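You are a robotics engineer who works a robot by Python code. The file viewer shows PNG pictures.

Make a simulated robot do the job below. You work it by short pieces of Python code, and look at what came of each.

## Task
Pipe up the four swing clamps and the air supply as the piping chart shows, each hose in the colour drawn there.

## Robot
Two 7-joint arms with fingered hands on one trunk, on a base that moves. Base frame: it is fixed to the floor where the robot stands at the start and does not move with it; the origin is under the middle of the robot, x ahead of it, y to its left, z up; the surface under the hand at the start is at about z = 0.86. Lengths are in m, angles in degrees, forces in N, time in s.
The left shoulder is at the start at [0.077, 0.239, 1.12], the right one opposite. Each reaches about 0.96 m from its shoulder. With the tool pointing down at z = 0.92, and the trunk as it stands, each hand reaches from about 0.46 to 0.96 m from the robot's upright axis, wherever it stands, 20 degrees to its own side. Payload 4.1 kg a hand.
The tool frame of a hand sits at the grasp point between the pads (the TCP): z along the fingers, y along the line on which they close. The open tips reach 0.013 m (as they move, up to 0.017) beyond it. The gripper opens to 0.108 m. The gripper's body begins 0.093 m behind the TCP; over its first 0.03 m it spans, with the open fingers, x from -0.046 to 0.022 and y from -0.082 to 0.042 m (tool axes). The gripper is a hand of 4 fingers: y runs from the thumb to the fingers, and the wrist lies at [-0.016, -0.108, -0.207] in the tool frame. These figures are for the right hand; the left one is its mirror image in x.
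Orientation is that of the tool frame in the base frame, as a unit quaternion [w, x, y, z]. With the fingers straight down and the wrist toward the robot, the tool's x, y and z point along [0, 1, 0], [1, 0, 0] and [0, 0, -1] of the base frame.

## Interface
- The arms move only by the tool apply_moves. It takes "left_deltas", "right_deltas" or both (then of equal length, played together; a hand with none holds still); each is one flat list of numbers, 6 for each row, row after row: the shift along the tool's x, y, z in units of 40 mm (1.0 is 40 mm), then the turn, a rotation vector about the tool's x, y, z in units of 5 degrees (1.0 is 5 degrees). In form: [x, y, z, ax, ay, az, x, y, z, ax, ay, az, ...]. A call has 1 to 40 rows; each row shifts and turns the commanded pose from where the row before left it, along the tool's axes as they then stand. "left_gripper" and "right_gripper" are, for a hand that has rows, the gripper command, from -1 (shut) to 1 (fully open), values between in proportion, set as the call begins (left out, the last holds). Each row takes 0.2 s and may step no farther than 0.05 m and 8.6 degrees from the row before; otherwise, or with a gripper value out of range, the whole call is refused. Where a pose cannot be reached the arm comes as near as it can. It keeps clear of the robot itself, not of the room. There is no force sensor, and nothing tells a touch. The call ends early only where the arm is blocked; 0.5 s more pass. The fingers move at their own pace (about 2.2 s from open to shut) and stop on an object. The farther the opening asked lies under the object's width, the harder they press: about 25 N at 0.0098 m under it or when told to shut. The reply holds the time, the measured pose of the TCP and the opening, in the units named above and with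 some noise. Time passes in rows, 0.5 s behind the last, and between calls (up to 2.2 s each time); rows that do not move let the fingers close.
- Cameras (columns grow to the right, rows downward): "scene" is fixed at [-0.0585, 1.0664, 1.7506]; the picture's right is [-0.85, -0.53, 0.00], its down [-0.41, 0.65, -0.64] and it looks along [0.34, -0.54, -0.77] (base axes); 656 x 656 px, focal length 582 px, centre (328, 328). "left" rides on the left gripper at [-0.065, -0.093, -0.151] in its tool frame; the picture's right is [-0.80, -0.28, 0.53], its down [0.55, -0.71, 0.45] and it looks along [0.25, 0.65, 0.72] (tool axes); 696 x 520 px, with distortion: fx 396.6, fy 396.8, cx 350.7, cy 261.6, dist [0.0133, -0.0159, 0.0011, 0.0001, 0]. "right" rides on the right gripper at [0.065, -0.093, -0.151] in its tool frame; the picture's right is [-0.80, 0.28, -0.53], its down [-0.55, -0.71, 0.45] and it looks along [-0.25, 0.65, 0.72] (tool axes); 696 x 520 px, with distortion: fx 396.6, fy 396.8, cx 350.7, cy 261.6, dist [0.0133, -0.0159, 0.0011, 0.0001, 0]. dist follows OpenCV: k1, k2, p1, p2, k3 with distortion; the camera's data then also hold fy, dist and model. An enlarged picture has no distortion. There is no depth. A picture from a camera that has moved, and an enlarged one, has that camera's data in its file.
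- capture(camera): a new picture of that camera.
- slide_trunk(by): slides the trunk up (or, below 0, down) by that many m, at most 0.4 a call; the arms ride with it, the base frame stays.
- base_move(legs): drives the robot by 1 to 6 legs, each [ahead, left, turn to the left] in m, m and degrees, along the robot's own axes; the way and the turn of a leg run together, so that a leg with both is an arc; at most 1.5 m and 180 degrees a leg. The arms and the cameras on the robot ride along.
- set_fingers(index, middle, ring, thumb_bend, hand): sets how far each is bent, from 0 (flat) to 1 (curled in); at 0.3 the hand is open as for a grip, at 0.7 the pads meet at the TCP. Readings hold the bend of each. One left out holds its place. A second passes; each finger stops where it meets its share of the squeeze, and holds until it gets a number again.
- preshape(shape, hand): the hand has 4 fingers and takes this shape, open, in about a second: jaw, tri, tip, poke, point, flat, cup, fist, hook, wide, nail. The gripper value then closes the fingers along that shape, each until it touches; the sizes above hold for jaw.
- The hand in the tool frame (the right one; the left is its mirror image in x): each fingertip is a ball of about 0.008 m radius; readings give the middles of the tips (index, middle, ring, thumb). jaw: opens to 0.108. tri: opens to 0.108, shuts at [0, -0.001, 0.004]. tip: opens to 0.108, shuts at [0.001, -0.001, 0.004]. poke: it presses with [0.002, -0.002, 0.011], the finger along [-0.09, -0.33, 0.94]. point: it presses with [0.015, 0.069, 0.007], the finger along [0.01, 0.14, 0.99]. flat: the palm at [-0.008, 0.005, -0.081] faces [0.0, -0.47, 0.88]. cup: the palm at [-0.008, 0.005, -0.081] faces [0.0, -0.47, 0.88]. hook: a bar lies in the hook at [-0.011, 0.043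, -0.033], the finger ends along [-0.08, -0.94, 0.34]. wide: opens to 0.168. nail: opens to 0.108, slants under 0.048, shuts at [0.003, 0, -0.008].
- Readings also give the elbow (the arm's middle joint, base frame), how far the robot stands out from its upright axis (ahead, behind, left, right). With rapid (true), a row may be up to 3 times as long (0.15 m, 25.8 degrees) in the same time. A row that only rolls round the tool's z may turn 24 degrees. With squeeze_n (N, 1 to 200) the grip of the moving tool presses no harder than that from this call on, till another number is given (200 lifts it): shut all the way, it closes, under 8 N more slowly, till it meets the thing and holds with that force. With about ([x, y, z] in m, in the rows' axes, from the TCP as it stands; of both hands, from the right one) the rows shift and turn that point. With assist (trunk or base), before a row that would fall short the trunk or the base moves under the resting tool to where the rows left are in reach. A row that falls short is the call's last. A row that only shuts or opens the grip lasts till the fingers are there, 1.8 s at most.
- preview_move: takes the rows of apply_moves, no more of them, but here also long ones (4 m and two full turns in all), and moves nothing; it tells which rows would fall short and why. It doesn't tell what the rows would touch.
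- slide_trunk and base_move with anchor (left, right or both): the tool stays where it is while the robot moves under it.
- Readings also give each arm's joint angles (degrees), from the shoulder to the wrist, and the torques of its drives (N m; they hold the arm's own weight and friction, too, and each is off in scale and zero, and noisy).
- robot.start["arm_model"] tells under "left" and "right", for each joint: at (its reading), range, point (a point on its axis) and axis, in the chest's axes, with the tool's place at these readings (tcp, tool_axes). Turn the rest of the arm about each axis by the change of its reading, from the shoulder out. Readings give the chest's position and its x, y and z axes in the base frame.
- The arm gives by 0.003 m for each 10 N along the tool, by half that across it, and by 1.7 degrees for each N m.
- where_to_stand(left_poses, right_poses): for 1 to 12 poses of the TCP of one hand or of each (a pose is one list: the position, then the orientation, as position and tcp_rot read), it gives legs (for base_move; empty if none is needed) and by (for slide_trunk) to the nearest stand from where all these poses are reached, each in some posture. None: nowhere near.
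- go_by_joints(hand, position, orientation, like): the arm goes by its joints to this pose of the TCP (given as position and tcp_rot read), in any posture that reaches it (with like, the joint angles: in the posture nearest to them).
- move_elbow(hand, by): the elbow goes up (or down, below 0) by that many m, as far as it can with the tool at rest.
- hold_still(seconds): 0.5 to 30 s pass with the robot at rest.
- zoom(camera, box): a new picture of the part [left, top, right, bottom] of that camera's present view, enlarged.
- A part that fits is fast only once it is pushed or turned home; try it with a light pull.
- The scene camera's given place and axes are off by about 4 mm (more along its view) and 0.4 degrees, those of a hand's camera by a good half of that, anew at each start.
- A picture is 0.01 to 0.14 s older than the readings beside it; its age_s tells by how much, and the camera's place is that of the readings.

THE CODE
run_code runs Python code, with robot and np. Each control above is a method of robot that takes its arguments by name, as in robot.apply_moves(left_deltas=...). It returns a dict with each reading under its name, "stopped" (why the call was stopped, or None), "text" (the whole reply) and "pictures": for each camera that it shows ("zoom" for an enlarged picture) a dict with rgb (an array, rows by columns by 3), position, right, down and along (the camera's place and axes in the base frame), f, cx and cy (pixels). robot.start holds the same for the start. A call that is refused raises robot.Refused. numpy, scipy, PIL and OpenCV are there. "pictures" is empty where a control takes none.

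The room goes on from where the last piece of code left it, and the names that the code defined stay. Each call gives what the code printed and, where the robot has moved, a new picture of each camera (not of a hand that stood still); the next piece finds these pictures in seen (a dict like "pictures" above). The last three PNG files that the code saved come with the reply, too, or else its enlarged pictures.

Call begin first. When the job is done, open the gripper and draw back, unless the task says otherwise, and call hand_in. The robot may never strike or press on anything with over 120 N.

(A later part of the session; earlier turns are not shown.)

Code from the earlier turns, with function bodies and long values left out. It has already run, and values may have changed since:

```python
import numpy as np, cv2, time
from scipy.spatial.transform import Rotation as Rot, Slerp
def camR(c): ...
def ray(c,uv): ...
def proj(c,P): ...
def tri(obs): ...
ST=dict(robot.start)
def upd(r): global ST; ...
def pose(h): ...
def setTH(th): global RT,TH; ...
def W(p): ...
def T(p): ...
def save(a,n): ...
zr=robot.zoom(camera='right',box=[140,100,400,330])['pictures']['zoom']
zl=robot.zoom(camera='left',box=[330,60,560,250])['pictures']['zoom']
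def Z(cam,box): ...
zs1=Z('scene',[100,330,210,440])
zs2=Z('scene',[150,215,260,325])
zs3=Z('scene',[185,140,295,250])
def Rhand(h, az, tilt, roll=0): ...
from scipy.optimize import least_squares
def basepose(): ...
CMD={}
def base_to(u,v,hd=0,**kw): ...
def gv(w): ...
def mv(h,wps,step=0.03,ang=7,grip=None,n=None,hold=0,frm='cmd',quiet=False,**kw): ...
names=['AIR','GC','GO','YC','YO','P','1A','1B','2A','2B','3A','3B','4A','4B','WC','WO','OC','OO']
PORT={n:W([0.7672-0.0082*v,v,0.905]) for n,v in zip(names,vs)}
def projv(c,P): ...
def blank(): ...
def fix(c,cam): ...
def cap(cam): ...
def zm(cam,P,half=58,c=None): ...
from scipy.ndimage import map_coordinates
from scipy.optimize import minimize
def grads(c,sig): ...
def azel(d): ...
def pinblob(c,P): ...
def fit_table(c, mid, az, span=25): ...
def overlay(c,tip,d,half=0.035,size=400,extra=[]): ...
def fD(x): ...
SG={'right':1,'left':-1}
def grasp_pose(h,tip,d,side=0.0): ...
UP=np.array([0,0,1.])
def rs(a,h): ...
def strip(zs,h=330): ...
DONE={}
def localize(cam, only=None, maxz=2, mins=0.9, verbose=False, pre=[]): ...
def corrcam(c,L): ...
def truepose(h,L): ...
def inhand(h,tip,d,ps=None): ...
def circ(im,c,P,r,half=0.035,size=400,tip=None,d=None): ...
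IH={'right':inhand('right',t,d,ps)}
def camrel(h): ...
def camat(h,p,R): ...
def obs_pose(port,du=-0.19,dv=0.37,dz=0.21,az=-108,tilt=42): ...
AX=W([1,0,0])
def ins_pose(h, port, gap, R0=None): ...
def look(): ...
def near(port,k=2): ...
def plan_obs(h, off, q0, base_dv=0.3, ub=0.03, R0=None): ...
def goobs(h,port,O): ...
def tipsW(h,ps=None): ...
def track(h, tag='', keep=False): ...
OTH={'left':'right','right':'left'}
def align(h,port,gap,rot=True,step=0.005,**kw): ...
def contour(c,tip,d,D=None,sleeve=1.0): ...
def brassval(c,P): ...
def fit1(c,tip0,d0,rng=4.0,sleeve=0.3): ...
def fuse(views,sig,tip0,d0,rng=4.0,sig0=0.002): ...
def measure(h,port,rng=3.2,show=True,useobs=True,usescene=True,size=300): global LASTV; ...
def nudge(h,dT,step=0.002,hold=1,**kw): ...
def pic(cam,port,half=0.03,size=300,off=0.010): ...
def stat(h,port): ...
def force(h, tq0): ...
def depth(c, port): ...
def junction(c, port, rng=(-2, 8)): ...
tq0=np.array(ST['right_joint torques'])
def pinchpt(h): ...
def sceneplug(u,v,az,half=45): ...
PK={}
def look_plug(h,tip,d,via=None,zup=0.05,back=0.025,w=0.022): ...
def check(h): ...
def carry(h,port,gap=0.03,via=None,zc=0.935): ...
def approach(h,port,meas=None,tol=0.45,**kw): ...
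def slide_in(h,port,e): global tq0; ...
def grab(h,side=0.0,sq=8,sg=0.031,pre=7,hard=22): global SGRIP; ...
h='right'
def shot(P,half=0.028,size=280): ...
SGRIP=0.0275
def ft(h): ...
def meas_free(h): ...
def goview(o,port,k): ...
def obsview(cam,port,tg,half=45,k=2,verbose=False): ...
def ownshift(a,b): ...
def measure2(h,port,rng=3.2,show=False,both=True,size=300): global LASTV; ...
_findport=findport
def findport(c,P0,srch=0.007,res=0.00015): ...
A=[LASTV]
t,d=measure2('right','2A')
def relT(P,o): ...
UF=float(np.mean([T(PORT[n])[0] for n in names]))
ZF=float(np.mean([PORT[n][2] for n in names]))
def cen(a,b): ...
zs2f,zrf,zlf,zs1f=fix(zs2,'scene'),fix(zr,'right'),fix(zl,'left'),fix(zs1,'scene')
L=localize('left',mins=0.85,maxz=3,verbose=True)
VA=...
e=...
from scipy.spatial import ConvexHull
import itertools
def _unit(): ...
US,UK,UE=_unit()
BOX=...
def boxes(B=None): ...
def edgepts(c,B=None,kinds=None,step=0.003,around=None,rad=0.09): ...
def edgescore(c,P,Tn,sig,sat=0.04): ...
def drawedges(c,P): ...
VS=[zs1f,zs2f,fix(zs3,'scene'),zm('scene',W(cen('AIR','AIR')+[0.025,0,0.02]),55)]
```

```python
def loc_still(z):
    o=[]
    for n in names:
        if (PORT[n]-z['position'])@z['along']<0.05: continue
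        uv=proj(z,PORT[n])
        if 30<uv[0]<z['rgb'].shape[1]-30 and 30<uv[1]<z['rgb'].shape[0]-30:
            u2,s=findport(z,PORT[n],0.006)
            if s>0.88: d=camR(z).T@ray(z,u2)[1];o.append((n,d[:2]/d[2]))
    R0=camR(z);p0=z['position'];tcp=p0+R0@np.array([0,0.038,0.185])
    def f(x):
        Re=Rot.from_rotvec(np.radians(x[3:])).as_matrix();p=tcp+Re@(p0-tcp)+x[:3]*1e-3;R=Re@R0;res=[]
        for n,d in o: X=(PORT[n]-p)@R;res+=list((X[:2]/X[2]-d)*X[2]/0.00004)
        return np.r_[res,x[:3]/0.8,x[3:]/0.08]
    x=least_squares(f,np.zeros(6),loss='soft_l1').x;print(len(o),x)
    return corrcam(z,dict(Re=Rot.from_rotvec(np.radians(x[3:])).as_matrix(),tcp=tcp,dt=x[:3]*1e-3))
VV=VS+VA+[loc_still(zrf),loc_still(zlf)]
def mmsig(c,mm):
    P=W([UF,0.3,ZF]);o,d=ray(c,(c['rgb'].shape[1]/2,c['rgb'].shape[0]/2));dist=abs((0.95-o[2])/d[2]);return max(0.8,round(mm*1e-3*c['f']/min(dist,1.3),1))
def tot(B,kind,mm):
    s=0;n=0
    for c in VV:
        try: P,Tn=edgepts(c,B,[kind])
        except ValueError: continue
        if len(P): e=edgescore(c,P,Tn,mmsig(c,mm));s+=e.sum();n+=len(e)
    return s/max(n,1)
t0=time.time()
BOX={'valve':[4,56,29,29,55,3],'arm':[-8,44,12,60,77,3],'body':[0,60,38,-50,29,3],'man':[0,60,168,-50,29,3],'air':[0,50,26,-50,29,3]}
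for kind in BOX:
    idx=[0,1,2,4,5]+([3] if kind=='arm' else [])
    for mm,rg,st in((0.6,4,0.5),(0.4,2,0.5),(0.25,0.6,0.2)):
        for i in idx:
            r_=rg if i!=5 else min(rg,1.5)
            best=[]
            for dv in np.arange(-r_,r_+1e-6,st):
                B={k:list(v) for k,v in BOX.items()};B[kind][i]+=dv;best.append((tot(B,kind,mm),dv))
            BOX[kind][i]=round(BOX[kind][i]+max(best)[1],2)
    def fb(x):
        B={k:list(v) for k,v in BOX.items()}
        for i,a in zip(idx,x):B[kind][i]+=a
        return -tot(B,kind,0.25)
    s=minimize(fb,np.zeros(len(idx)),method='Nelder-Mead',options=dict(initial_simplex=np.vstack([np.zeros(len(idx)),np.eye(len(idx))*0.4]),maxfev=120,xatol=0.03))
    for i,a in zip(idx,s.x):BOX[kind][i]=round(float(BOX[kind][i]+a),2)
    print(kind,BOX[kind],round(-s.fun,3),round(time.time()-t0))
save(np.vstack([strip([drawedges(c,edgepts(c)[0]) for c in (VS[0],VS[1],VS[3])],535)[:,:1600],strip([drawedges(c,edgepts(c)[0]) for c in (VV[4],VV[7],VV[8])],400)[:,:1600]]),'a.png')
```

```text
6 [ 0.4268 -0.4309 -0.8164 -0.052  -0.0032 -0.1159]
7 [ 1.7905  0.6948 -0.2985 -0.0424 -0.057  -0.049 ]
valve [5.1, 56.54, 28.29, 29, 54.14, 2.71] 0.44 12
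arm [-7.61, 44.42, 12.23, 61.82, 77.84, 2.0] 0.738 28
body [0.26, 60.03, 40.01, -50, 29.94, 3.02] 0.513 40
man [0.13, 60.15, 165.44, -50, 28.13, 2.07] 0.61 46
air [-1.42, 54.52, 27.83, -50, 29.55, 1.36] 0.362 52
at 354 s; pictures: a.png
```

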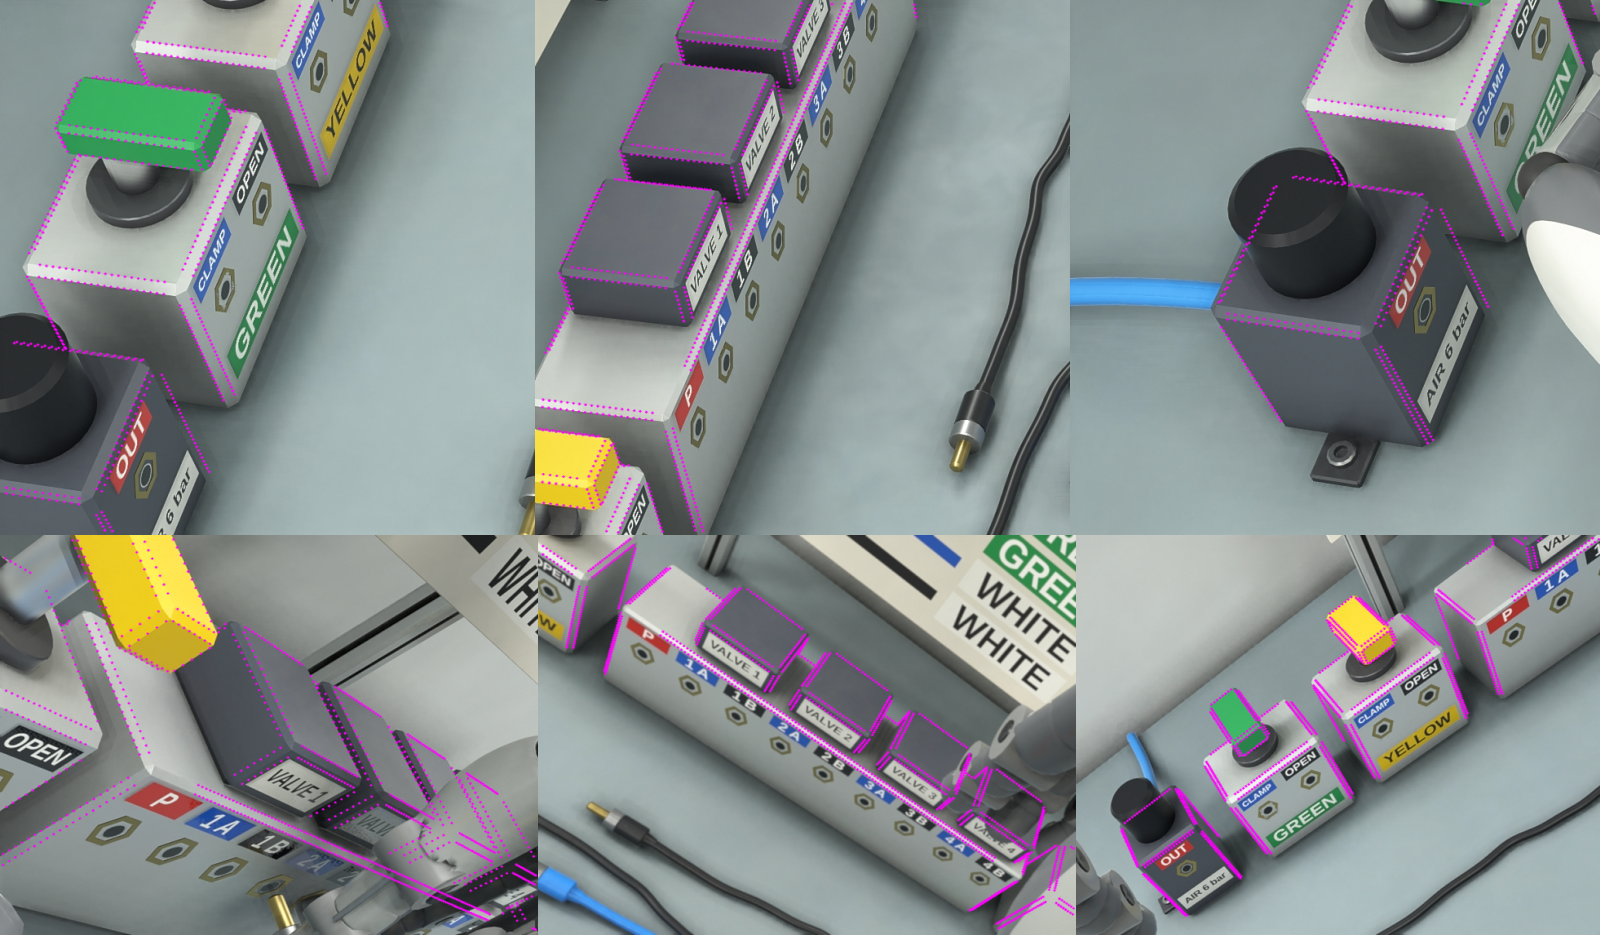

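```python
BOX['arm']=[-7.7,44.3,12.05,62,77.95,2];BOX['body']=[0.3,60.2,40,-50,30,3];BOX['man']=[0.25,60.2,165.4,-50,28,2]
def trial(kind,v,mm=0.3):
    B={k:list(x) for k,x in BOX.items()};B[kind]=list(v);return tot(B,kind,mm)
r=sorted([(trial('valve',[u0+0.3,60.3-u0,w,28,z,ch]),u0,w,z,ch) for u0 in(3,4,5) for w in(27,28,29,30) for z in(53,54,55,56) for ch in(2,3)],reverse=True)[:4];print(r)
_,u0,w,z,ch=r[0];BOX['valve']=[u0+0.3,60.3-u0,w,28,z,ch]
r=sorted([(trial('air',[0.3,u1+0.3,w,-50,z,ch]),u1,w,z,ch) for u1 in(52,54,56,58,60) for w in(25,26,27,28,29,30) for z in(28,30,32) for ch in(2,3,4)],reverse=True)[:4];print(r)
_,u1,w,z,ch=r[0];BOX['air']=[0.3,u1+0.3,w,-50,z,ch]
for kind in('valve','air','man'):
    idx=[0,1,2,4,5]
    def fb(x):
        v=list(BOX[kind])
        for i,a in zip(idx,x):v[i]+=a
        return -trial(kind,v,0.2)
    s=minimize(fb,np.zeros(5),method='Nelder-Mead',options=dict(initial_simplex=np.vstack([np.zeros(5),np.eye(5)*0.3]),maxfev=120,xatol=0.03));print(kind,BOX[kind],s.x,s.fun)
blank()
```

```text
[(np.float64(0.41581301877865495), 4, 28, 54, 2), (np.float64(0.39167159981443866), 3, 28, 54, 2), (np.float64(0.39035997490153485), 4, 28, 55, 3), (np.float64(0.38971865417857077), 5, 28, 54, 3)]
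[(np.float64(0.4537474979509046), 56, 28, 32, 3), (np.float64(0.4344922455872723), 54, 28, 32, 3), (np.float64(0.4289604709172386), 52, 28, 32, 3), (np.float64(0.4241566642688149), 58, 28, 32, 3)]
valve [4.3, 56.3, 28, 28, 54, 2] [-0.2727  0.1621 -0.0936 -0.3768 -0.3931] -0.4370148702865322
air [0.3, 56.3, 28, -50, 32, 3] [ 0.028  -0.4011 -0.0566 -0.2143  0.0122] -0.45353167169680497
man [0.25, 60.2, 165.4, -50, 28, 2] [-0.1084 -0.1277  0.0431  0.1335  0.0604] -0.6060123069530097
at 354 s; pictures: x.png
```

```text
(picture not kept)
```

```python
BOX['valve']=[4.2,56.3,28,28,53.9,1.9];BOX['air']=[0.3,56.2,28,-50,32,3]
HM=np.array([(0,215),(195,135),(275,140),(345,215),(400,300),(400,420),(300,520),(0,520)],'f4')
def edgeloc(h,port,verbose=False):
    c=cap(h);box=[60,110,420,380] if h=='right' else [276,110,636,380]
    box=[10,120,410,500] if h=='right' else [286,120,686,500]
    z=fix(Z(h,box),h)
    P,Tn=edgepts(z,around=T(PORT[port])[1]+SG[h]*0.02,rad=0.085,step=0.002)
    uv=projv(c,P)
    if h=='right': uv[:,0]=696-uv[:,0]
    ok=np.array([cv2.pointPolygonTest(HM,(float(a),float(b)),False)<0 for a,b in uv])&(P[:,2]>ZF+0.015);P,Tn=P[ok],Tn[ok]
    tcp=z['position']+camR(z)@np.array([0,0.038,0.185]);wt=np.where(np.abs(Tn@AX)>0.9,1.0,0.5)
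    def mk(x): return dict(Re=Rot.from_rotvec(np.radians(np.array(x[3:6])*0.1)).as_matrix(),tcp=tcp,dt=W(x[:3])*1e-3,n=len(P))
    def f(x,sg):
        L=mk(x);Q=(P-tcp-L['dt'])@L['Re']+tcp
        return -(edgescore(z,Q,Tn@L['Re'],sg,0.05)*wt).sum()/wt.sum()+0.004*np.sum(np.square(x[:3]))+0.006*np.sum(np.square(x[3:]))
    for sg in(2.5,1.2): grads(z,sg)
    g=np.arange(-2.1,2.11,0.7);c0=sorted([(f(np.array([a,b*0.86,-b*0.5*SG[h],0,0,0]),2.5),a,b) for a in g for b in g])[:3];out=[]
    for _,a,b in c0:
        x=np.array([a,b*0.86,-b*0.5*SG[h],0,0,0])
        for sg in(2.5,1.2):
            s=minimize(f,x,args=(sg,),method='Nelder-Mead',options=dict(initial_simplex=np.vstack([x,x+np.eye(6)*sg*0.15]),xatol=0.02,fatol=1e-4));x=s.x
        out.append((s.fun,tuple(x)))
    fv,x=min(out);L=mk(np.array(x));L['score']=-fv;L['z']=corrcam(z,L);L['P']=P
    if verbose: print('edgeloc',np.round(x,2),round(-fv,3),len(P))
    return L
def measure3(h,port,rng=3.2,show=False,size=300):
    global LASTV,LE
    o=OTH[h];ps=pose(h);tg=ps[0]+ps[1]@IH[h][0];dg=ps[1]@IH[h][1]
    LE=edgeloc(h,port);ps=truepose(h,LE);tg=ps[0]+ps[1]@IH[h][0];dg=ps[1]@IH[h][1]
    z=corrcam(zm(h,tg-dg*0.005,75),LE);va,L=obsview(o,port,tg)
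    views=[z,va];sig=[(0.15,0.3),(0.12,0.3) if L['n']>=1 else (1,1)]
    t,d,res,F,sd=fuse(views,sig,tg,dg,rng)
    if F[0][2]<=0.26:   # own view of the pin hidden: trust the known place in the hand for that view
        r=tg-z['position'];r/=np.linalg.norm(r);n=np.cross(r,dg);n/=np.linalg.norm(n);r2=t-va['position'];r2/=np.linalg.norm(r2);t=t+r2*((tg-t)@n)/(r2@n);res.append('own hidden')
    a,b=inhand(h,t,d,ps);IH[h]=(a,b)
    print('tip-port',np.round(T(t-PORT[port])*1000,2),'az,el',np.round(azel(d),1),res,'n',L['n'],'edge',round(LE['score'],2),np.round(T(LE['dt'])*1000,1),'inhand',np.round(a*1000,1),'w',ST[h+'_grip_width'])
    LASTV=np.hstack([overlay(c,f[0],f[1],half=0.025,size=size,extra=[PORT[port]]) for c,f in zip(views,F)]+[rs(drawedges(LE['z'],LE['P']),size)])
    return t,d
IH['right']=(np.array([0.028,-0.003,0.0063]),IH['right'][1])
t0=time.time();t,d=measure3('right','2A');print(time.time()-t0)
save(LASTV,'a.png');save(drawedges(LE['z'],LE['P']),'b.png')
```

```text
tip-port [-4.55 -0.22  0.22] az,el [-0.   1.8] [('r', 0.42, 0.0, -0.3), ('l', 0.49, -0.0, 0.3)] n 3 edge 0.52 [0.2 1.  0.2] inhand [26.7 -2.9  5.1] w 0.006
10.760981798171997
at 354 s; pictures: a.png, b.png
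```

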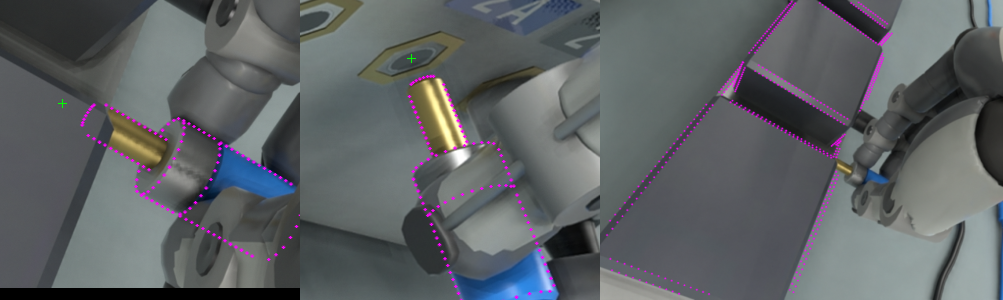

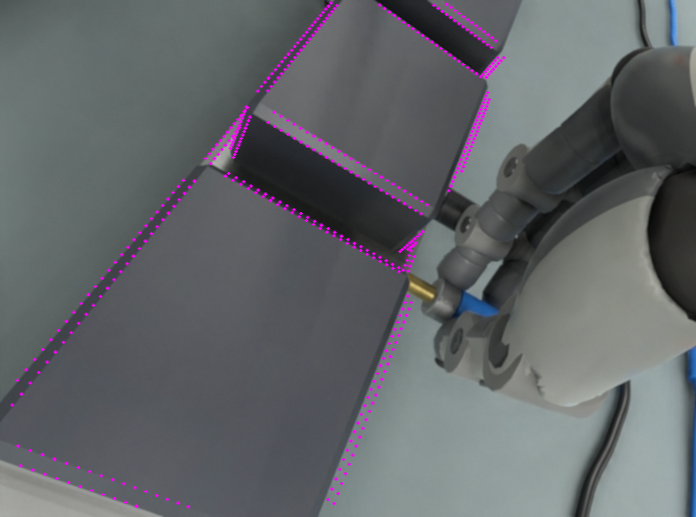

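```python
VV.append(LE['z'])
for u0 in(4.2,4.6,5.0,5.4,5.8):
    v=list(BOX['valve']);v[0]=u0;B={k:list(x) for k,x in BOX.items()};B['valve']=v
    P,Tn=edgepts(LE['z'],B,['valve']);print(u0,round(trial('valve',v,0.2),3),round(edgescore(LE['z'],P,Tn,1.2).mean(),3))
def slide_in(h,port,e,lim=2.5):
    global tq0
    nudge(h,[-0.002-e[0],-e[1],-e[2]],step=0.0015);tq0=np.array(ST[h+'_joint torques']);A=[];dep=-2;log=[]
    for st in(1.5,1,1,1,1.5,2,2,1.5):
        nudge(h,[st*1e-3,0,0],step=0.0007,hold=0);dep+=st;F=force(h,tq0);log.append((dep,float(F[0])))
        if ST[h+'_grip_width']<0.003: print('LOST',log);return False,[pic(OTH[h],port,half=0.026)]
        if dep<5 and F[0]>lim: print('BLOCKED',log,F);return False,[pic(OTH[h],port,half=0.026)]
        if F[0]>4.5: break
    print(log);return True,[pic(OTH[h],port,half=0.026)]
ok,B=slide_in('right','2A',T(t-PORT['2A']))
save(np.hstack(B),'a.png')
```

```text
4.2 0.417 0.508
4.6 0.412 0.54
5.0 0.402 0.56
5.4 0.402 0.573
5.8 0.447 0.6
BLOCKED [(-0.5, -0.1), (0.5, 0.5), (1.5, 0.9), (2.5, 1.7), (4.0, 3.6)] [ 3.6 -0.1  0.8]
at 361 s; pictures: scene, right, a.png
```

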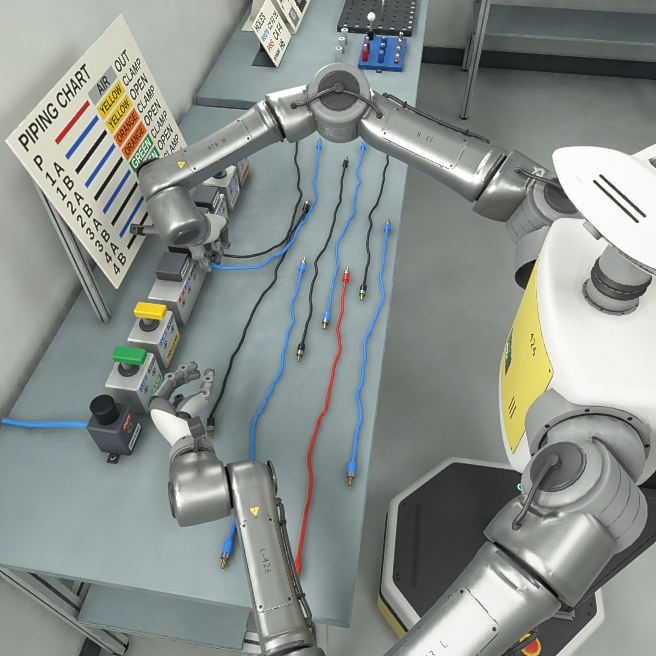

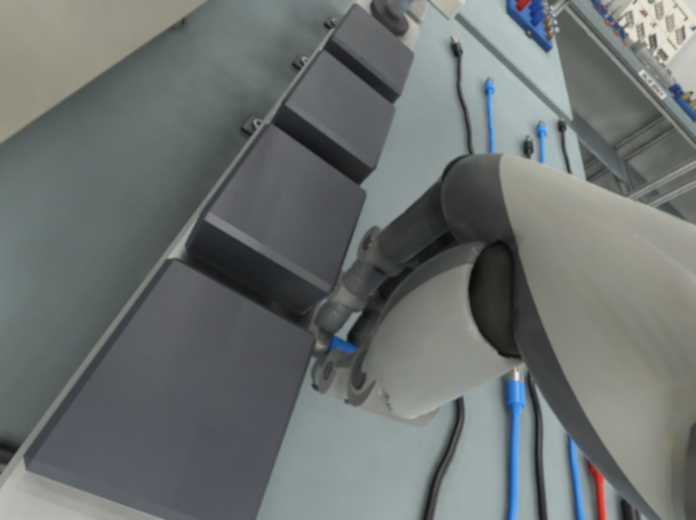

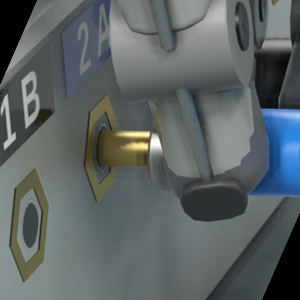

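```python
for u0 in(5.8,6.2,6.6,7.0):
    v=list(BOX['valve']);v[0]=u0;B={k:list(x) for k,x in BOX.items()};B['valve']=v
    P,Tn=edgepts(LE['z'],B,['valve']);print(u0,round(trial('valve',v,0.2),3),round(edgescore(LE['z'],P,Tn,1.2).mean(),3))
A=[]
for i in range(4):
    nudge(h,[0.0015,0,0],step=0.0007,hold=0);F=force(h,tq0);print(F,ST['right_grip_width']);A.append(pic('left','2A',half=0.026))
    if F[0]>7:break
save(np.hstack(A),'a.png')
```

```text
5.8 0.447 0.6
6.2 0.479 0.61
6.6 0.468 0.567
7.0 0.423 0.505
[ 4.6 -0.3  0. ] 0.0057
[ 3.3 -0.3  0.1] 0.0057
[ 5.7  0.1 -1. ] 0.0057
[ 8.3 -0.5 -1.3] 0.0057
at 365 s; pictures: scene, right, a.png
```

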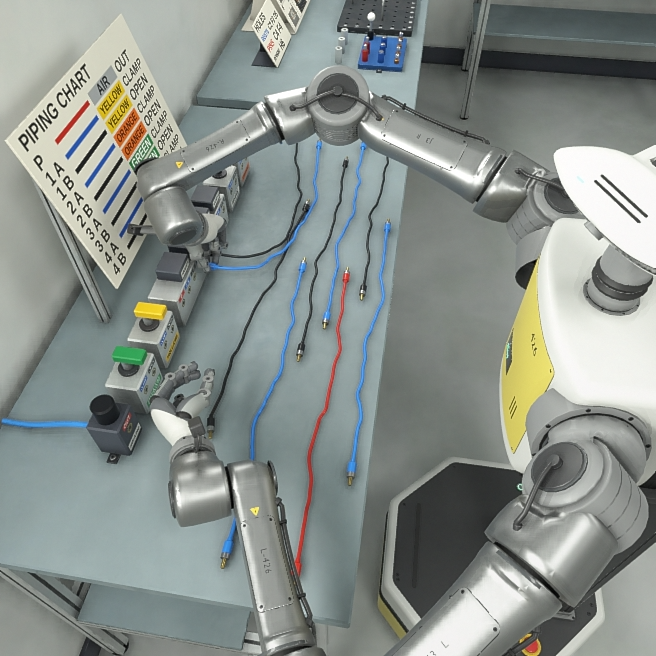

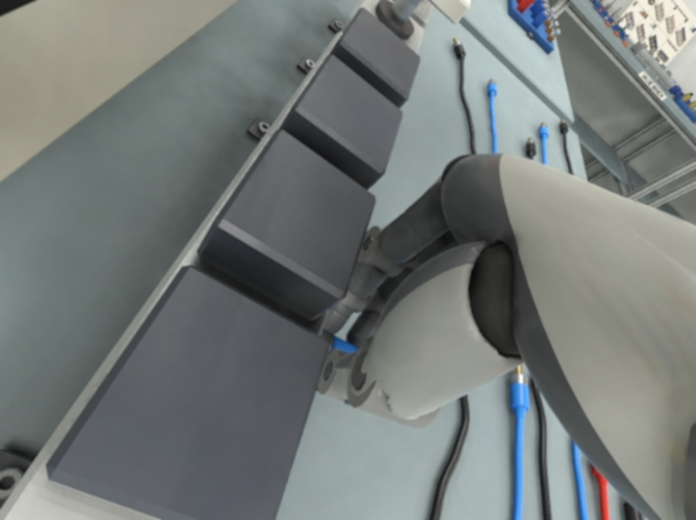

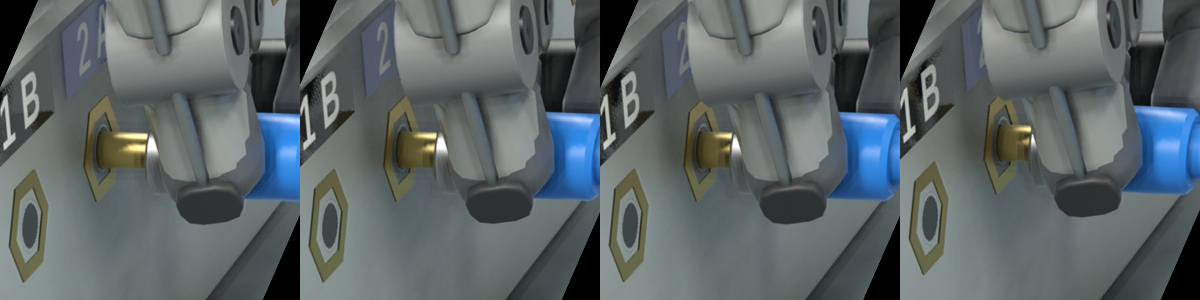

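```python
BOX['valve'][0]=6.3
def relax(h,tq,tol=1.5,n=4):
    for i in range(n):
        F=force(h,tq)
        if np.abs(F).max()<tol: break
        nudge(h,-F*np.array([1/3.0,1/4.0,1/3.5])*1e-3*0.8,step=0.0015)
    return force(h,tq)
def pushto(h,tq,Ft,maxmm,st=2.5):
    log=[];tot_=0
    while tot_<maxmm:
        F=force(h,tq)
        if abs(Ft-F[0])<1.5 or (Ft-F[0])*np.sign(Ft)<0: break
        s=float(np.clip((Ft-F[0])/2.6,-st,st));nudge(h,[s*1e-3,0,0],step=0.001,hold=0);tot_+=abs(s);log.append((round(tot_,1),float(force(h,tq)[0])))
    return log
def home(h,port,tq,tilt=2,dep=0.006):
    A=[];o=OTH[h]
    print('relax',relax(h,tq))
    upd(robot.apply_moves(**{h+'_deltas':[0]*6*3,h+'_gripper':gv(0.018)}))
    L=edgeloc(h,port);p0,R0=truepose(h,L);R=Rhand(h,0,tilt)
    p=PORT[port]+AX*(dep-0.036)-R@np.array([0,-0.0025,0.003])
    CMD[h]=(p0,R0);mv(h,[(p,R)],step=0.003,ang=2,hold=1,quiet=True);A.append(pic(o,port,half=0.026,off=0.014))
    tq=np.array(ST[h+'_joint torques'])
    upd(robot.apply_moves(**{h+'_deltas':[0]*6*4,h+'_gripper':-1,'squeeze_n':22}));print('closed',force(h,tq),ST[h+'_grip_width'],ft(h))
    print('push',pushto(h,tq,21,22));va,_=obsview(o,port,PORT[port]-AX*0.02);j1=junction(va,port);A.append(pic(o,port,half=0.026,off=0.014))
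    print('pull',pushto(h,tq,-5,14,st=4));va,_=obsview(o,port,PORT[port]-AX*0.02);j2=junction(va,port)
    print('push',pushto(h,tq,21,14,st=4));print('relax',relax(h,tq,tol=2.5),'standoff pushed/pulled',j1,j2)
    return A
def release(h,port,col):
    o=OTH[h]
    upd(robot.apply_moves(**{h+'_deltas':[0]*6*3,h+'_gripper':gv(0.018)}))
    p,R=CMD[h];mv(h,[(p+W([-0.004,0,0.006]),R),(p+W([-0.02,0,0.03]),R),(p+W([-0.05,0,0.06]),R)],step=0.008,quiet=True)
    va,L=obsview(o,port,PORT[port]-AX*0.02);z=zm('scene',PORT[port]-AX*0.01,36);print('standoff',junction(va,port),L['n'],junction(z,port));DONE[port]=col
    return [pic(o,port,half=0.026,off=0.014),pic('scene',port,half=0.026,off=0.014)]
nudge(h,[0.001,0,0],step=0.0007,hold=0);print(force(h,tq0))
A=home('right','2A',tq0);A+=release('right','2A','blue')
save(np.hstack(A),'a.png')
```

```text
[ 9.  -0.4 -2.1]
relax [0.5 0.3 0.2]
closed [ 1.8 -1.3 -0.6] 0.0055 [  9.7  10.4   3.9 -10.4   6.    5.1   0.6 -13.3   2.4]
push [(2.5, 7.8), (5.0, 13.9), (7.5, 17.0), (9.0, 19.1), (9.8, 19.0), (10.5, 16.5), (12.3, 16.7), (13.9, 21.3)]
pull [(4.0, 13.1), (8.0, 2.2), (10.8, -3.1), (11.5, -6.5)]
push [(4.0, 3.9), (8.0, 11.7), (11.6, 21.1)]
relax [ 0.2  0.3 -2.6] standoff pushed/pulled (0.9, 1.01) (1.3, 0.87)
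standoff (0.75, 1.35) 5 (0.75, 1.3)
at 397 s; pictures: scene, right, a.png
```

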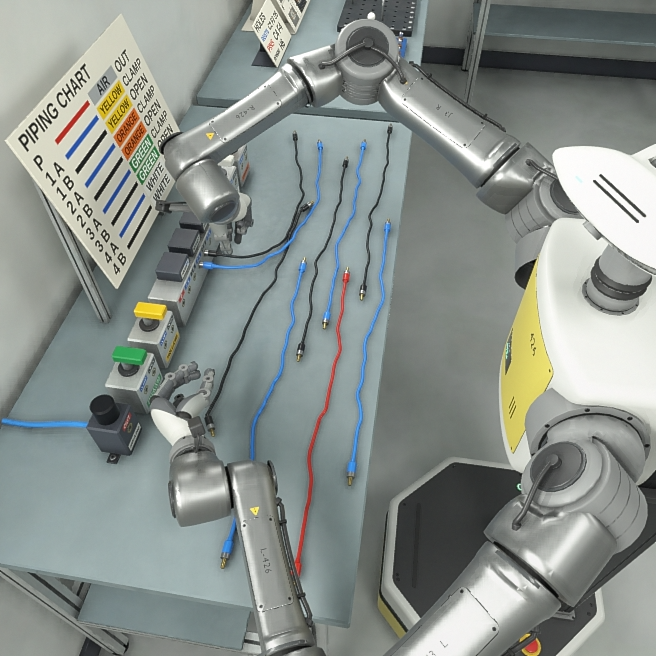

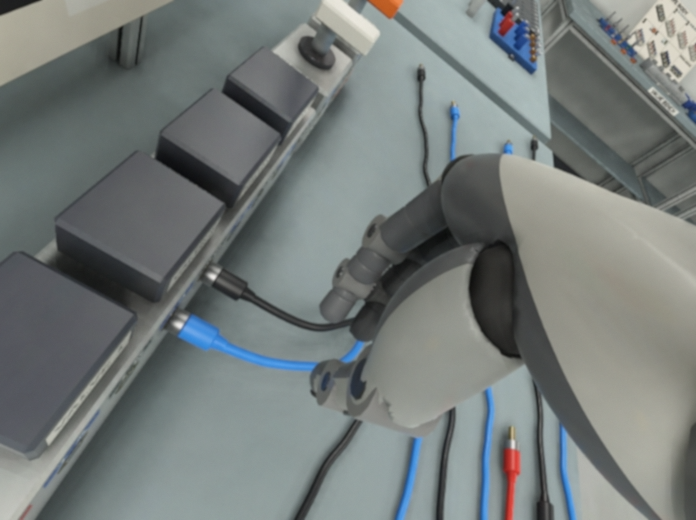

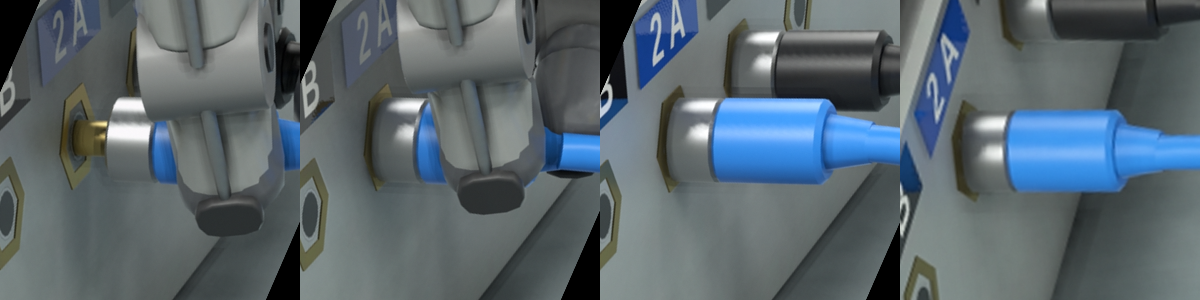

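```python
TILT=3
def grab(h,side=0.0,sq=6,sg=0.0275,pre=5,sq2=10):
    global SGRIP
    t,d=PK[h];SGRIP=sg;p,R=grasp_pose(h,t,d,side)
    if not mv(h,[(p+UP*0.022,R),(p+UP*0.007,R)],step=0.01,frm='meas',hold=1,quiet=True): return None
    tq=np.array(ST[h+'_joint torques']);nudge(h,[0,0,-0.007],step=0.003)
    for i in range(5):
        F=force(h,tq)
        if -F[2]>pre-1: break
        nudge(h,[0,0,-0.001])
    print('press',F,'steps',i,'tips z',tipsW(h)[:,2],end=' ')
    upd(robot.apply_moves(**{h+'_deltas':[0]*6*5,h+'_gripper':-1,'squeeze_n':sq}));print('w',ST[h+'_grip_width'],ft(h))
    nudge(h,[0,0,0.005],step=0.001,hold=0);nudge(h,[0,0,0.007],step=0.002,hold=0)
    nudge(h,[0,0,0.028],step=0.005,grip=-1,squeeze_n=sq2)
    st=np.sin(np.radians(TILT))
    IH[h]=(np.array([SG[h]*sg,-0.003,0.0058+sg*st]),np.array([SG[h]*0.998,-0.03,st]))
    return check(h)
def setbase(h,port,ub=0.03,dv=0.3):
    v=T(PORT[port])[1]+SG[h]*dv;(u0,v0),h0=basepose()
    if abs(u0-ub)>0.02 or abs(v0-v)>0.04: base_to(ub,v)
p,R=CMD['right'];mv('right',[(p+W([-0.03,0,0.03]),R)],quiet=True)
setbase('right','GO');goview('left','GO','A')
t,d=sceneplug(0.640,0.55,90)
A=[look_plug('right',t,d)]
save(np.hstack(A),'a.png')
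```

```text
base (array([0.0301, 0.7587]), np.float64(-3.552713678800501e-15))
scene: tip [0.6343 0.5486 0.867 ] az 120.5 0.5
own: tip [0.633  0.5493 0.867 ] az 120.2 0.56 q [  82.   78.  -87.   99.  -83.   40. -171.]
at 405 s; pictures: scene, right, left, a.png
```

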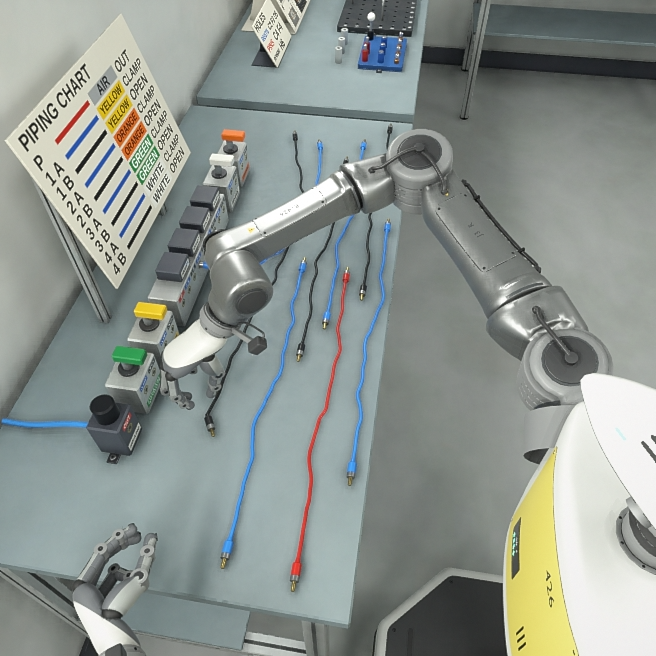

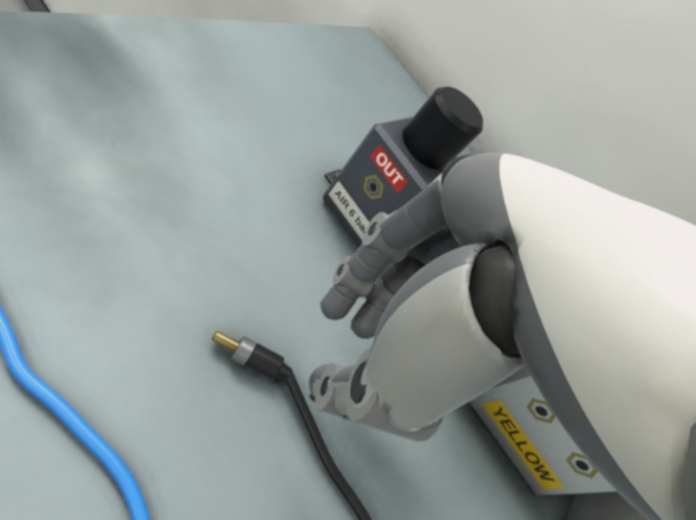

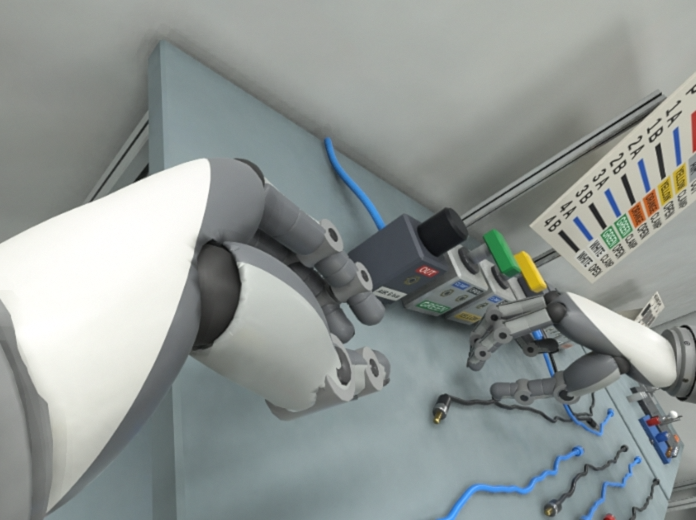

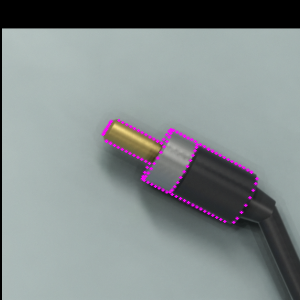

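```python
base_to(0.03,0.68,anchor='both');print(ST['right_joint angles'])
look_plug('right',*PK['right'])
A=[grab('right')]
save(np.hstack(A),'a.png')
```

```text
base (array([0.0319, 0.6816]), np.float64(0.29999999999999716))
[86.4, 69.9, -86.9, 100.8, -93.0, 42.5, -154.8]
own: tip [0.6337 0.5487 0.867 ] az 120.1 0.56 q [  85.   71.  -86.  101.  -92.   42. -157.]
press [-0.7  1.  -5.9] steps 1 tips z [0.8689 0.8681 0.8696] w 0.0087 [  9.5   9.6   3.8 -10.1  11.6   3.9  -0.1 -14.5   2.9]
held? score 0.54 tip [26.4 -5.3  8.3] dir [ 0.998 -0.036  0.056] w 0.0064 [  9.1  11.  -15. ]
at 419 s; pictures: scene, right, left, a.png
```

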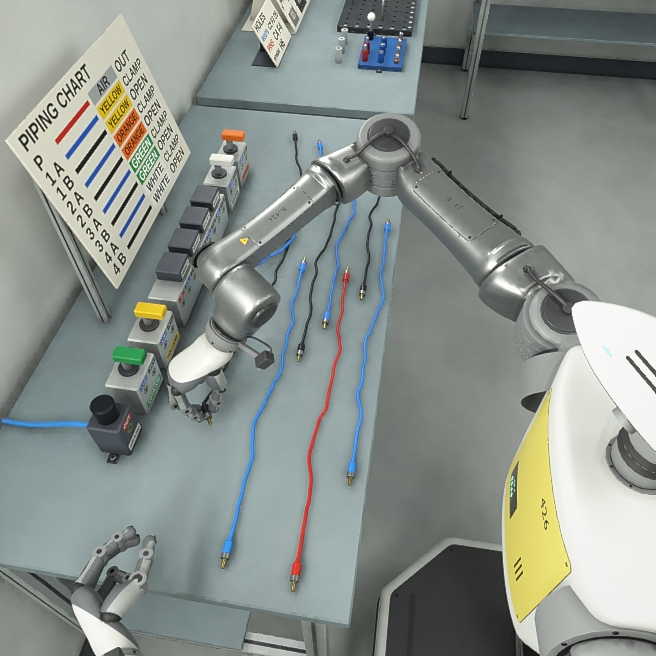

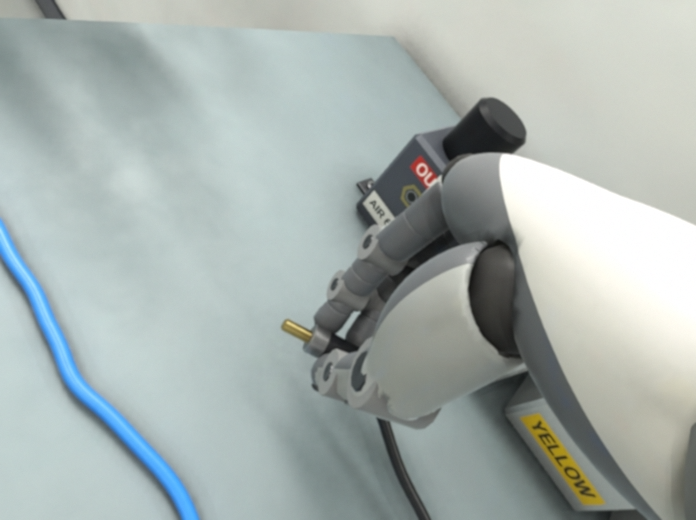

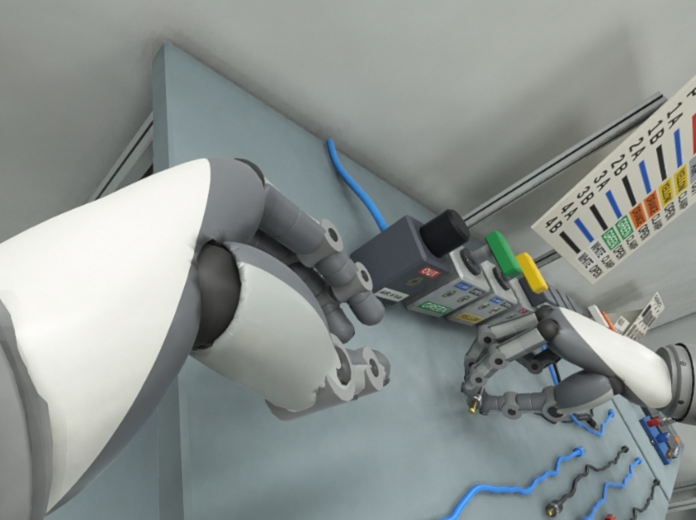

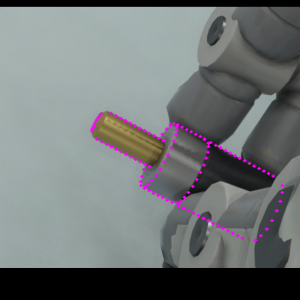

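```python
def carry(h,port,gap=0.025,via=None,zc=0.935):
    p1,R1=ins_pose(h,port,gap,Rhand(h,0,TILT));p0,R0=CMD[h]
    wps=[(np.r_[p0[:2],max(p0[2],zc)],R0)]+(via or [])+[(np.r_[(p1-AX*0.025)[:2],zc],R1),(p1,R1)]
    ok=mv(h,wps,step=0.012,ang=4,hold=2);return check(h)
def align3(h,port,gap,rot=True):
    p,R=truepose(h,LE);CMD[h]=(p,R)
    if rot: p1,R1=ins_pose(h,port,gap,R)
    else: R1=R;p1=PORT[port]-AX*gap-R@IH[h][0]
    return mv(h,[(p1,R1)],step=0.004,ang=2,hold=2,quiet=True)
def approach(h,port,tol=0.5,rng=4.0):
    t,d=measure3(h,port,rng=rng);align3(h,port,0.006);t,d=measure3(h,port)
    for i in range(3):
        e=T(t-PORT[port]);ang=np.degrees(np.arccos(min(1,d@AX)))
        if np.hypot(e[1],e[2])<tol*1e-3 and ang<2.0 and e[0]>-0.008: break
        align3(h,port,0.005,rot=ang>1.2);t,d=measure3(h,port)
    return T(t-PORT[port])
A=[carry('right','GO')]
e=approach('right','GO');A.append(LASTV)
save(np.hstack(A),'a.png')
```

```text
right at [0.7096 0.458  0.9163] err mm [ 0.4 -0.9 -0.3] deg [-0.3  0.1 -0.3] w 0.0078 q [ 97.  44. -98.  74. -97. 102. -41.]
held? score 0.54 tip [27.5 -3.3  7.5] dir [ 0.997 -0.047  0.062] w 0.0078 [  8.8  11.1 -14.6]
tip-port [-23.32  -3.35  -1.22] az,el [ 0.4 -0.5] [('r', 0.54, 0.0, -0.2), ('l', 0.4, -0.0, 0.2)] n 5 edge 0.67 [ 0.3  0.2 -1.1] inhand [27.6 -2.9  8.1] w 0.0078
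tip-port [-5.92 -0.07  1.14] az,el [-0.4  0.1] [('r', 0.51, 0.0, -0.2), ('l', 0.48, -0.0, 0.2)] n 3 edge 0.63 [-1.2  0.1 -1.1] inhand [27.9 -3.4  7.9] w 0.0082
tip-port [-5.26  0.54 -0.09] az,el [-0.6 -0.1] [('r', 0.51, 0.0, -0.1), ('l', 0.49, -0.0, 0.2)] n 3 edge 0.64 [-0.1  0.5 -0.9] inhand [28.9 -2.4  7.4] w 0.0081
tip-port [-4.89  0.16 -0.01] az,el [-0.2  0.4] [('r', 0.51, 0.0, -0.2), ('l', 0.48, -0.0, 0.2)] n 3 edge 0.63 [-0.1  0.6 -1. ] inhand [28.9 -2.3  7.3] w 0.0075
at 432 s; pictures: scene, right, a.png
```

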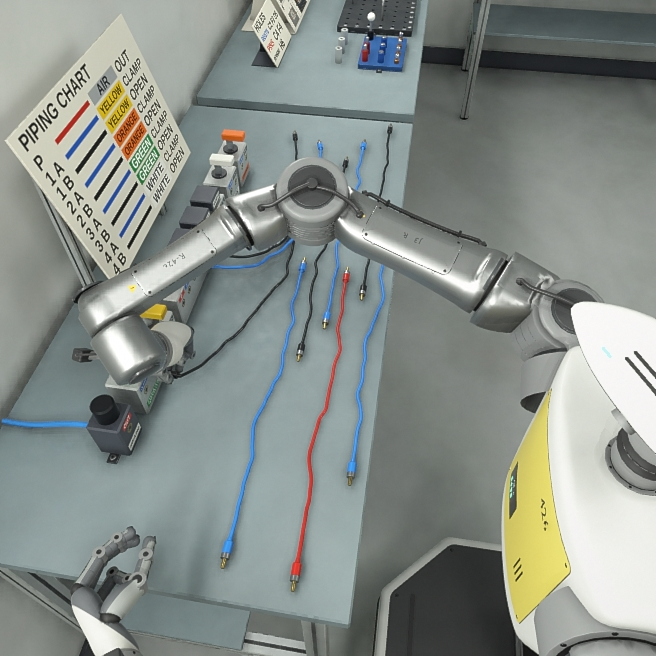

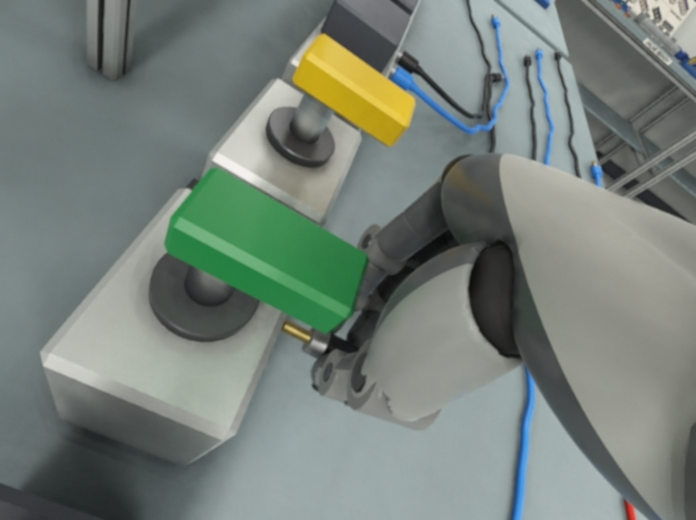

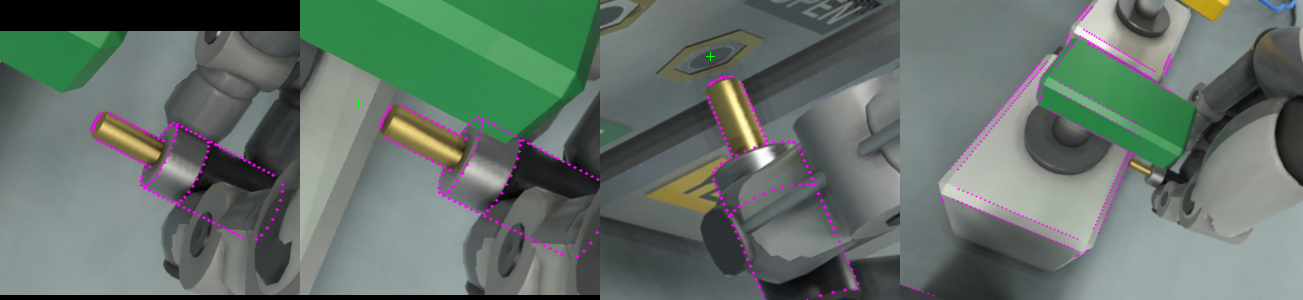

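```python
def slide_in(h,port,e):
    global tq0
    nudge(h,[-0.002-e[0],-e[1],-e[2]],step=0.0015);tq0=np.array(ST[h+'_joint torques']);dep=-2;log=[];ok=True
    for st in(1.5,1,1,1,1.5,1.5,1.5,1.5,1.2,1.2):
        nudge(h,[st*1e-3,0,0],step=0.0007,hold=0);dep+=st;F=force(h,tq0);log.append((round(dep,1),float(F[0])))
        if ST[h+'_grip_width']<0.003: print('LOST');ok=False;break
        if (dep<3 and F[0]>3) or (dep<6 and F[0]>6.5): print('BLOCKED');ok=False;break
        if F[0]>7.5: break
    print(log,F);return ok,[pic(OTH[h],port,half=0.026)]
ok,A=slide_in('right','GO',e)
A.append(rs(zm('left',PORT['GO']+W([-0.01,0,0.045]),75)['rgb'],300))
save(np.hstack(A),'a.png')
```

```text
[(-0.5, 0.4), (0.5, 0.3), (1.5, 0.1), (2.5, 0.6), (4.0, 2.4), (5.5, 4.4), (7.0, 6.0), (8.5, 8.5)] [ 8.5 -0.   1.3]
at 441 s; pictures: scene, right, a.png
```

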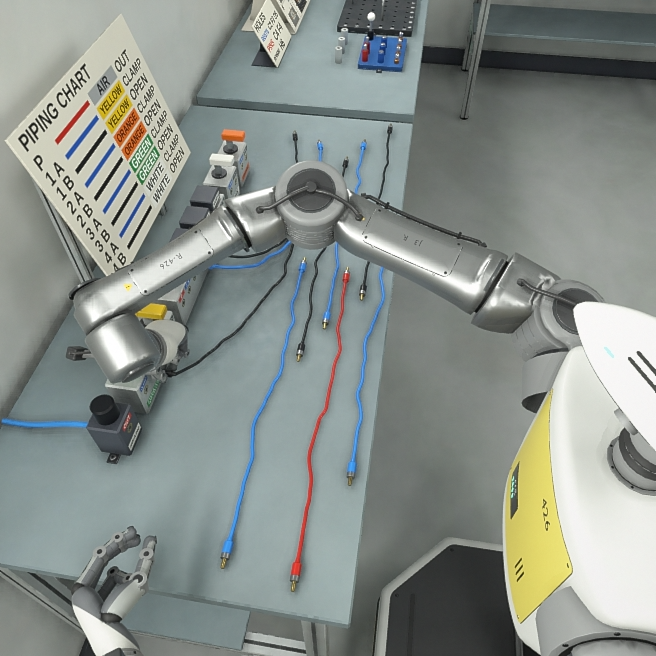

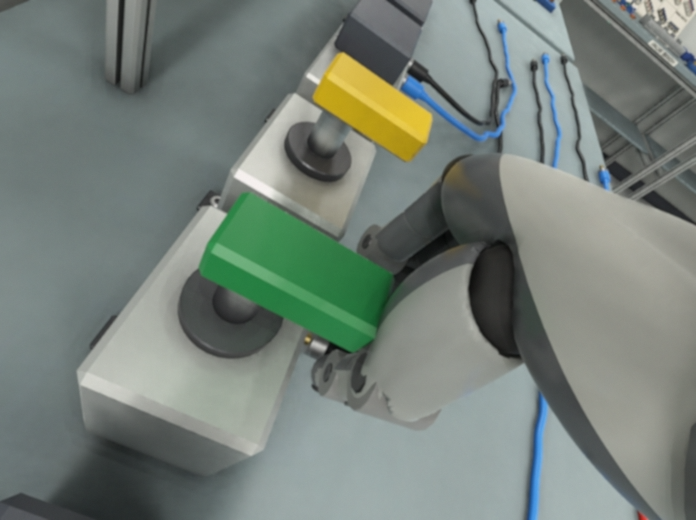

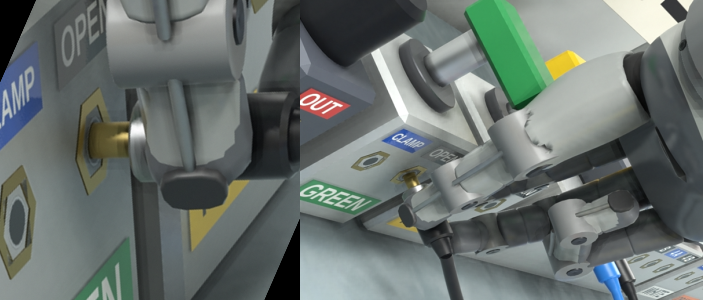

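```python
def home(h,port,tq,tilt=3,dep=0.0055,Fh=25):
    A=[];o=OTH[h]
    nudge(h,[-0.0012,0,0]);print('relax',relax(h,tq,tol=2))
    upd(robot.apply_moves(**{h+'_deltas':[0]*6*3,h+'_gripper':gv(0.018)}))
    L=edgeloc(h,port);p0,R0=truepose(h,L);R=Rhand(h,0,tilt)
    p=PORT[port]+AX*(dep-0.036)-R@np.array([0,-0.0025,0.003])
    CMD[h]=(p0,R0);mv(h,[(p,R)],step=0.003,ang=2,hold=1,quiet=True);A.append(pic(o,port,half=0.026,off=0.014))
    va,_=obsview(o,port,PORT[port]-AX*0.02);j0=junction(va,port,(4,12));print('standoff before',j0)
    if j0[1]<0.5: print('PLUG NOT SEEN');return False,A
    tq=np.array(ST[h+'_joint torques'])
    upd(robot.apply_moves(**{h+'_deltas':[0]*6*4,h+'_gripper':-1,'squeeze_n':22}));print('closed',force(h,tq),ST[h+'_grip_width'],ft(h))
    print('push',pushto(h,tq,Fh,22));va,_=obsview(o,port,PORT[port]-AX*0.02);j1=junction(va,port);A.append(pic(o,port,half=0.026,off=0.014))
    if j1[0]>1.6: print('NOT HOME',j1);return False,A
    print('pull',pushto(h,tq,-4.5,15,st=4));va,_=obsview(o,port,PORT[port]-AX*0.02);j2=junction(va,port)
    print('push',pushto(h,tq,22,14,st=4));print('relax',relax(h,tq,tol=2.5),'standoff pushed/pulled',j1,j2)
    return True,A
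ok,A=home('right','GO',tq0,tilt=9,dep=0.005)
if ok: A+=release('right','GO','black')
save(np.hstack(A),'a.png')
```

```text
relax [-1.5  0.2  0.5]
standoff before (9.05, 1.27)
closed [ 2.6 -0.  -0.2] 0.0048 [  8.4   8.7   3.7  -8.7   3.4   4.6  -1.3 -14.4   3.3]
push [(2.5, 5.8), (5.0, 13.1), (7.5, 16.6), (10.0, 21.2), (11.5, 14.3), (14.0, 19.6), (16.0, 23.2), (16.7, 26.8)]
pull [(4.0, 15.5), (8.0, 5.1), (11.7, -4.2)]
push [(4.0, 6.6), (8.0, 16.8), (10.0, 20.7)]
relax [ 1.3  1.5 -1.9] standoff pushed/pulled (0.85, 1.52) (1.2, 1.34)
standoff (1.1, 1.53) 4 (1.15, 1.13)
at 472 s; pictures: scene, right, a.png
```

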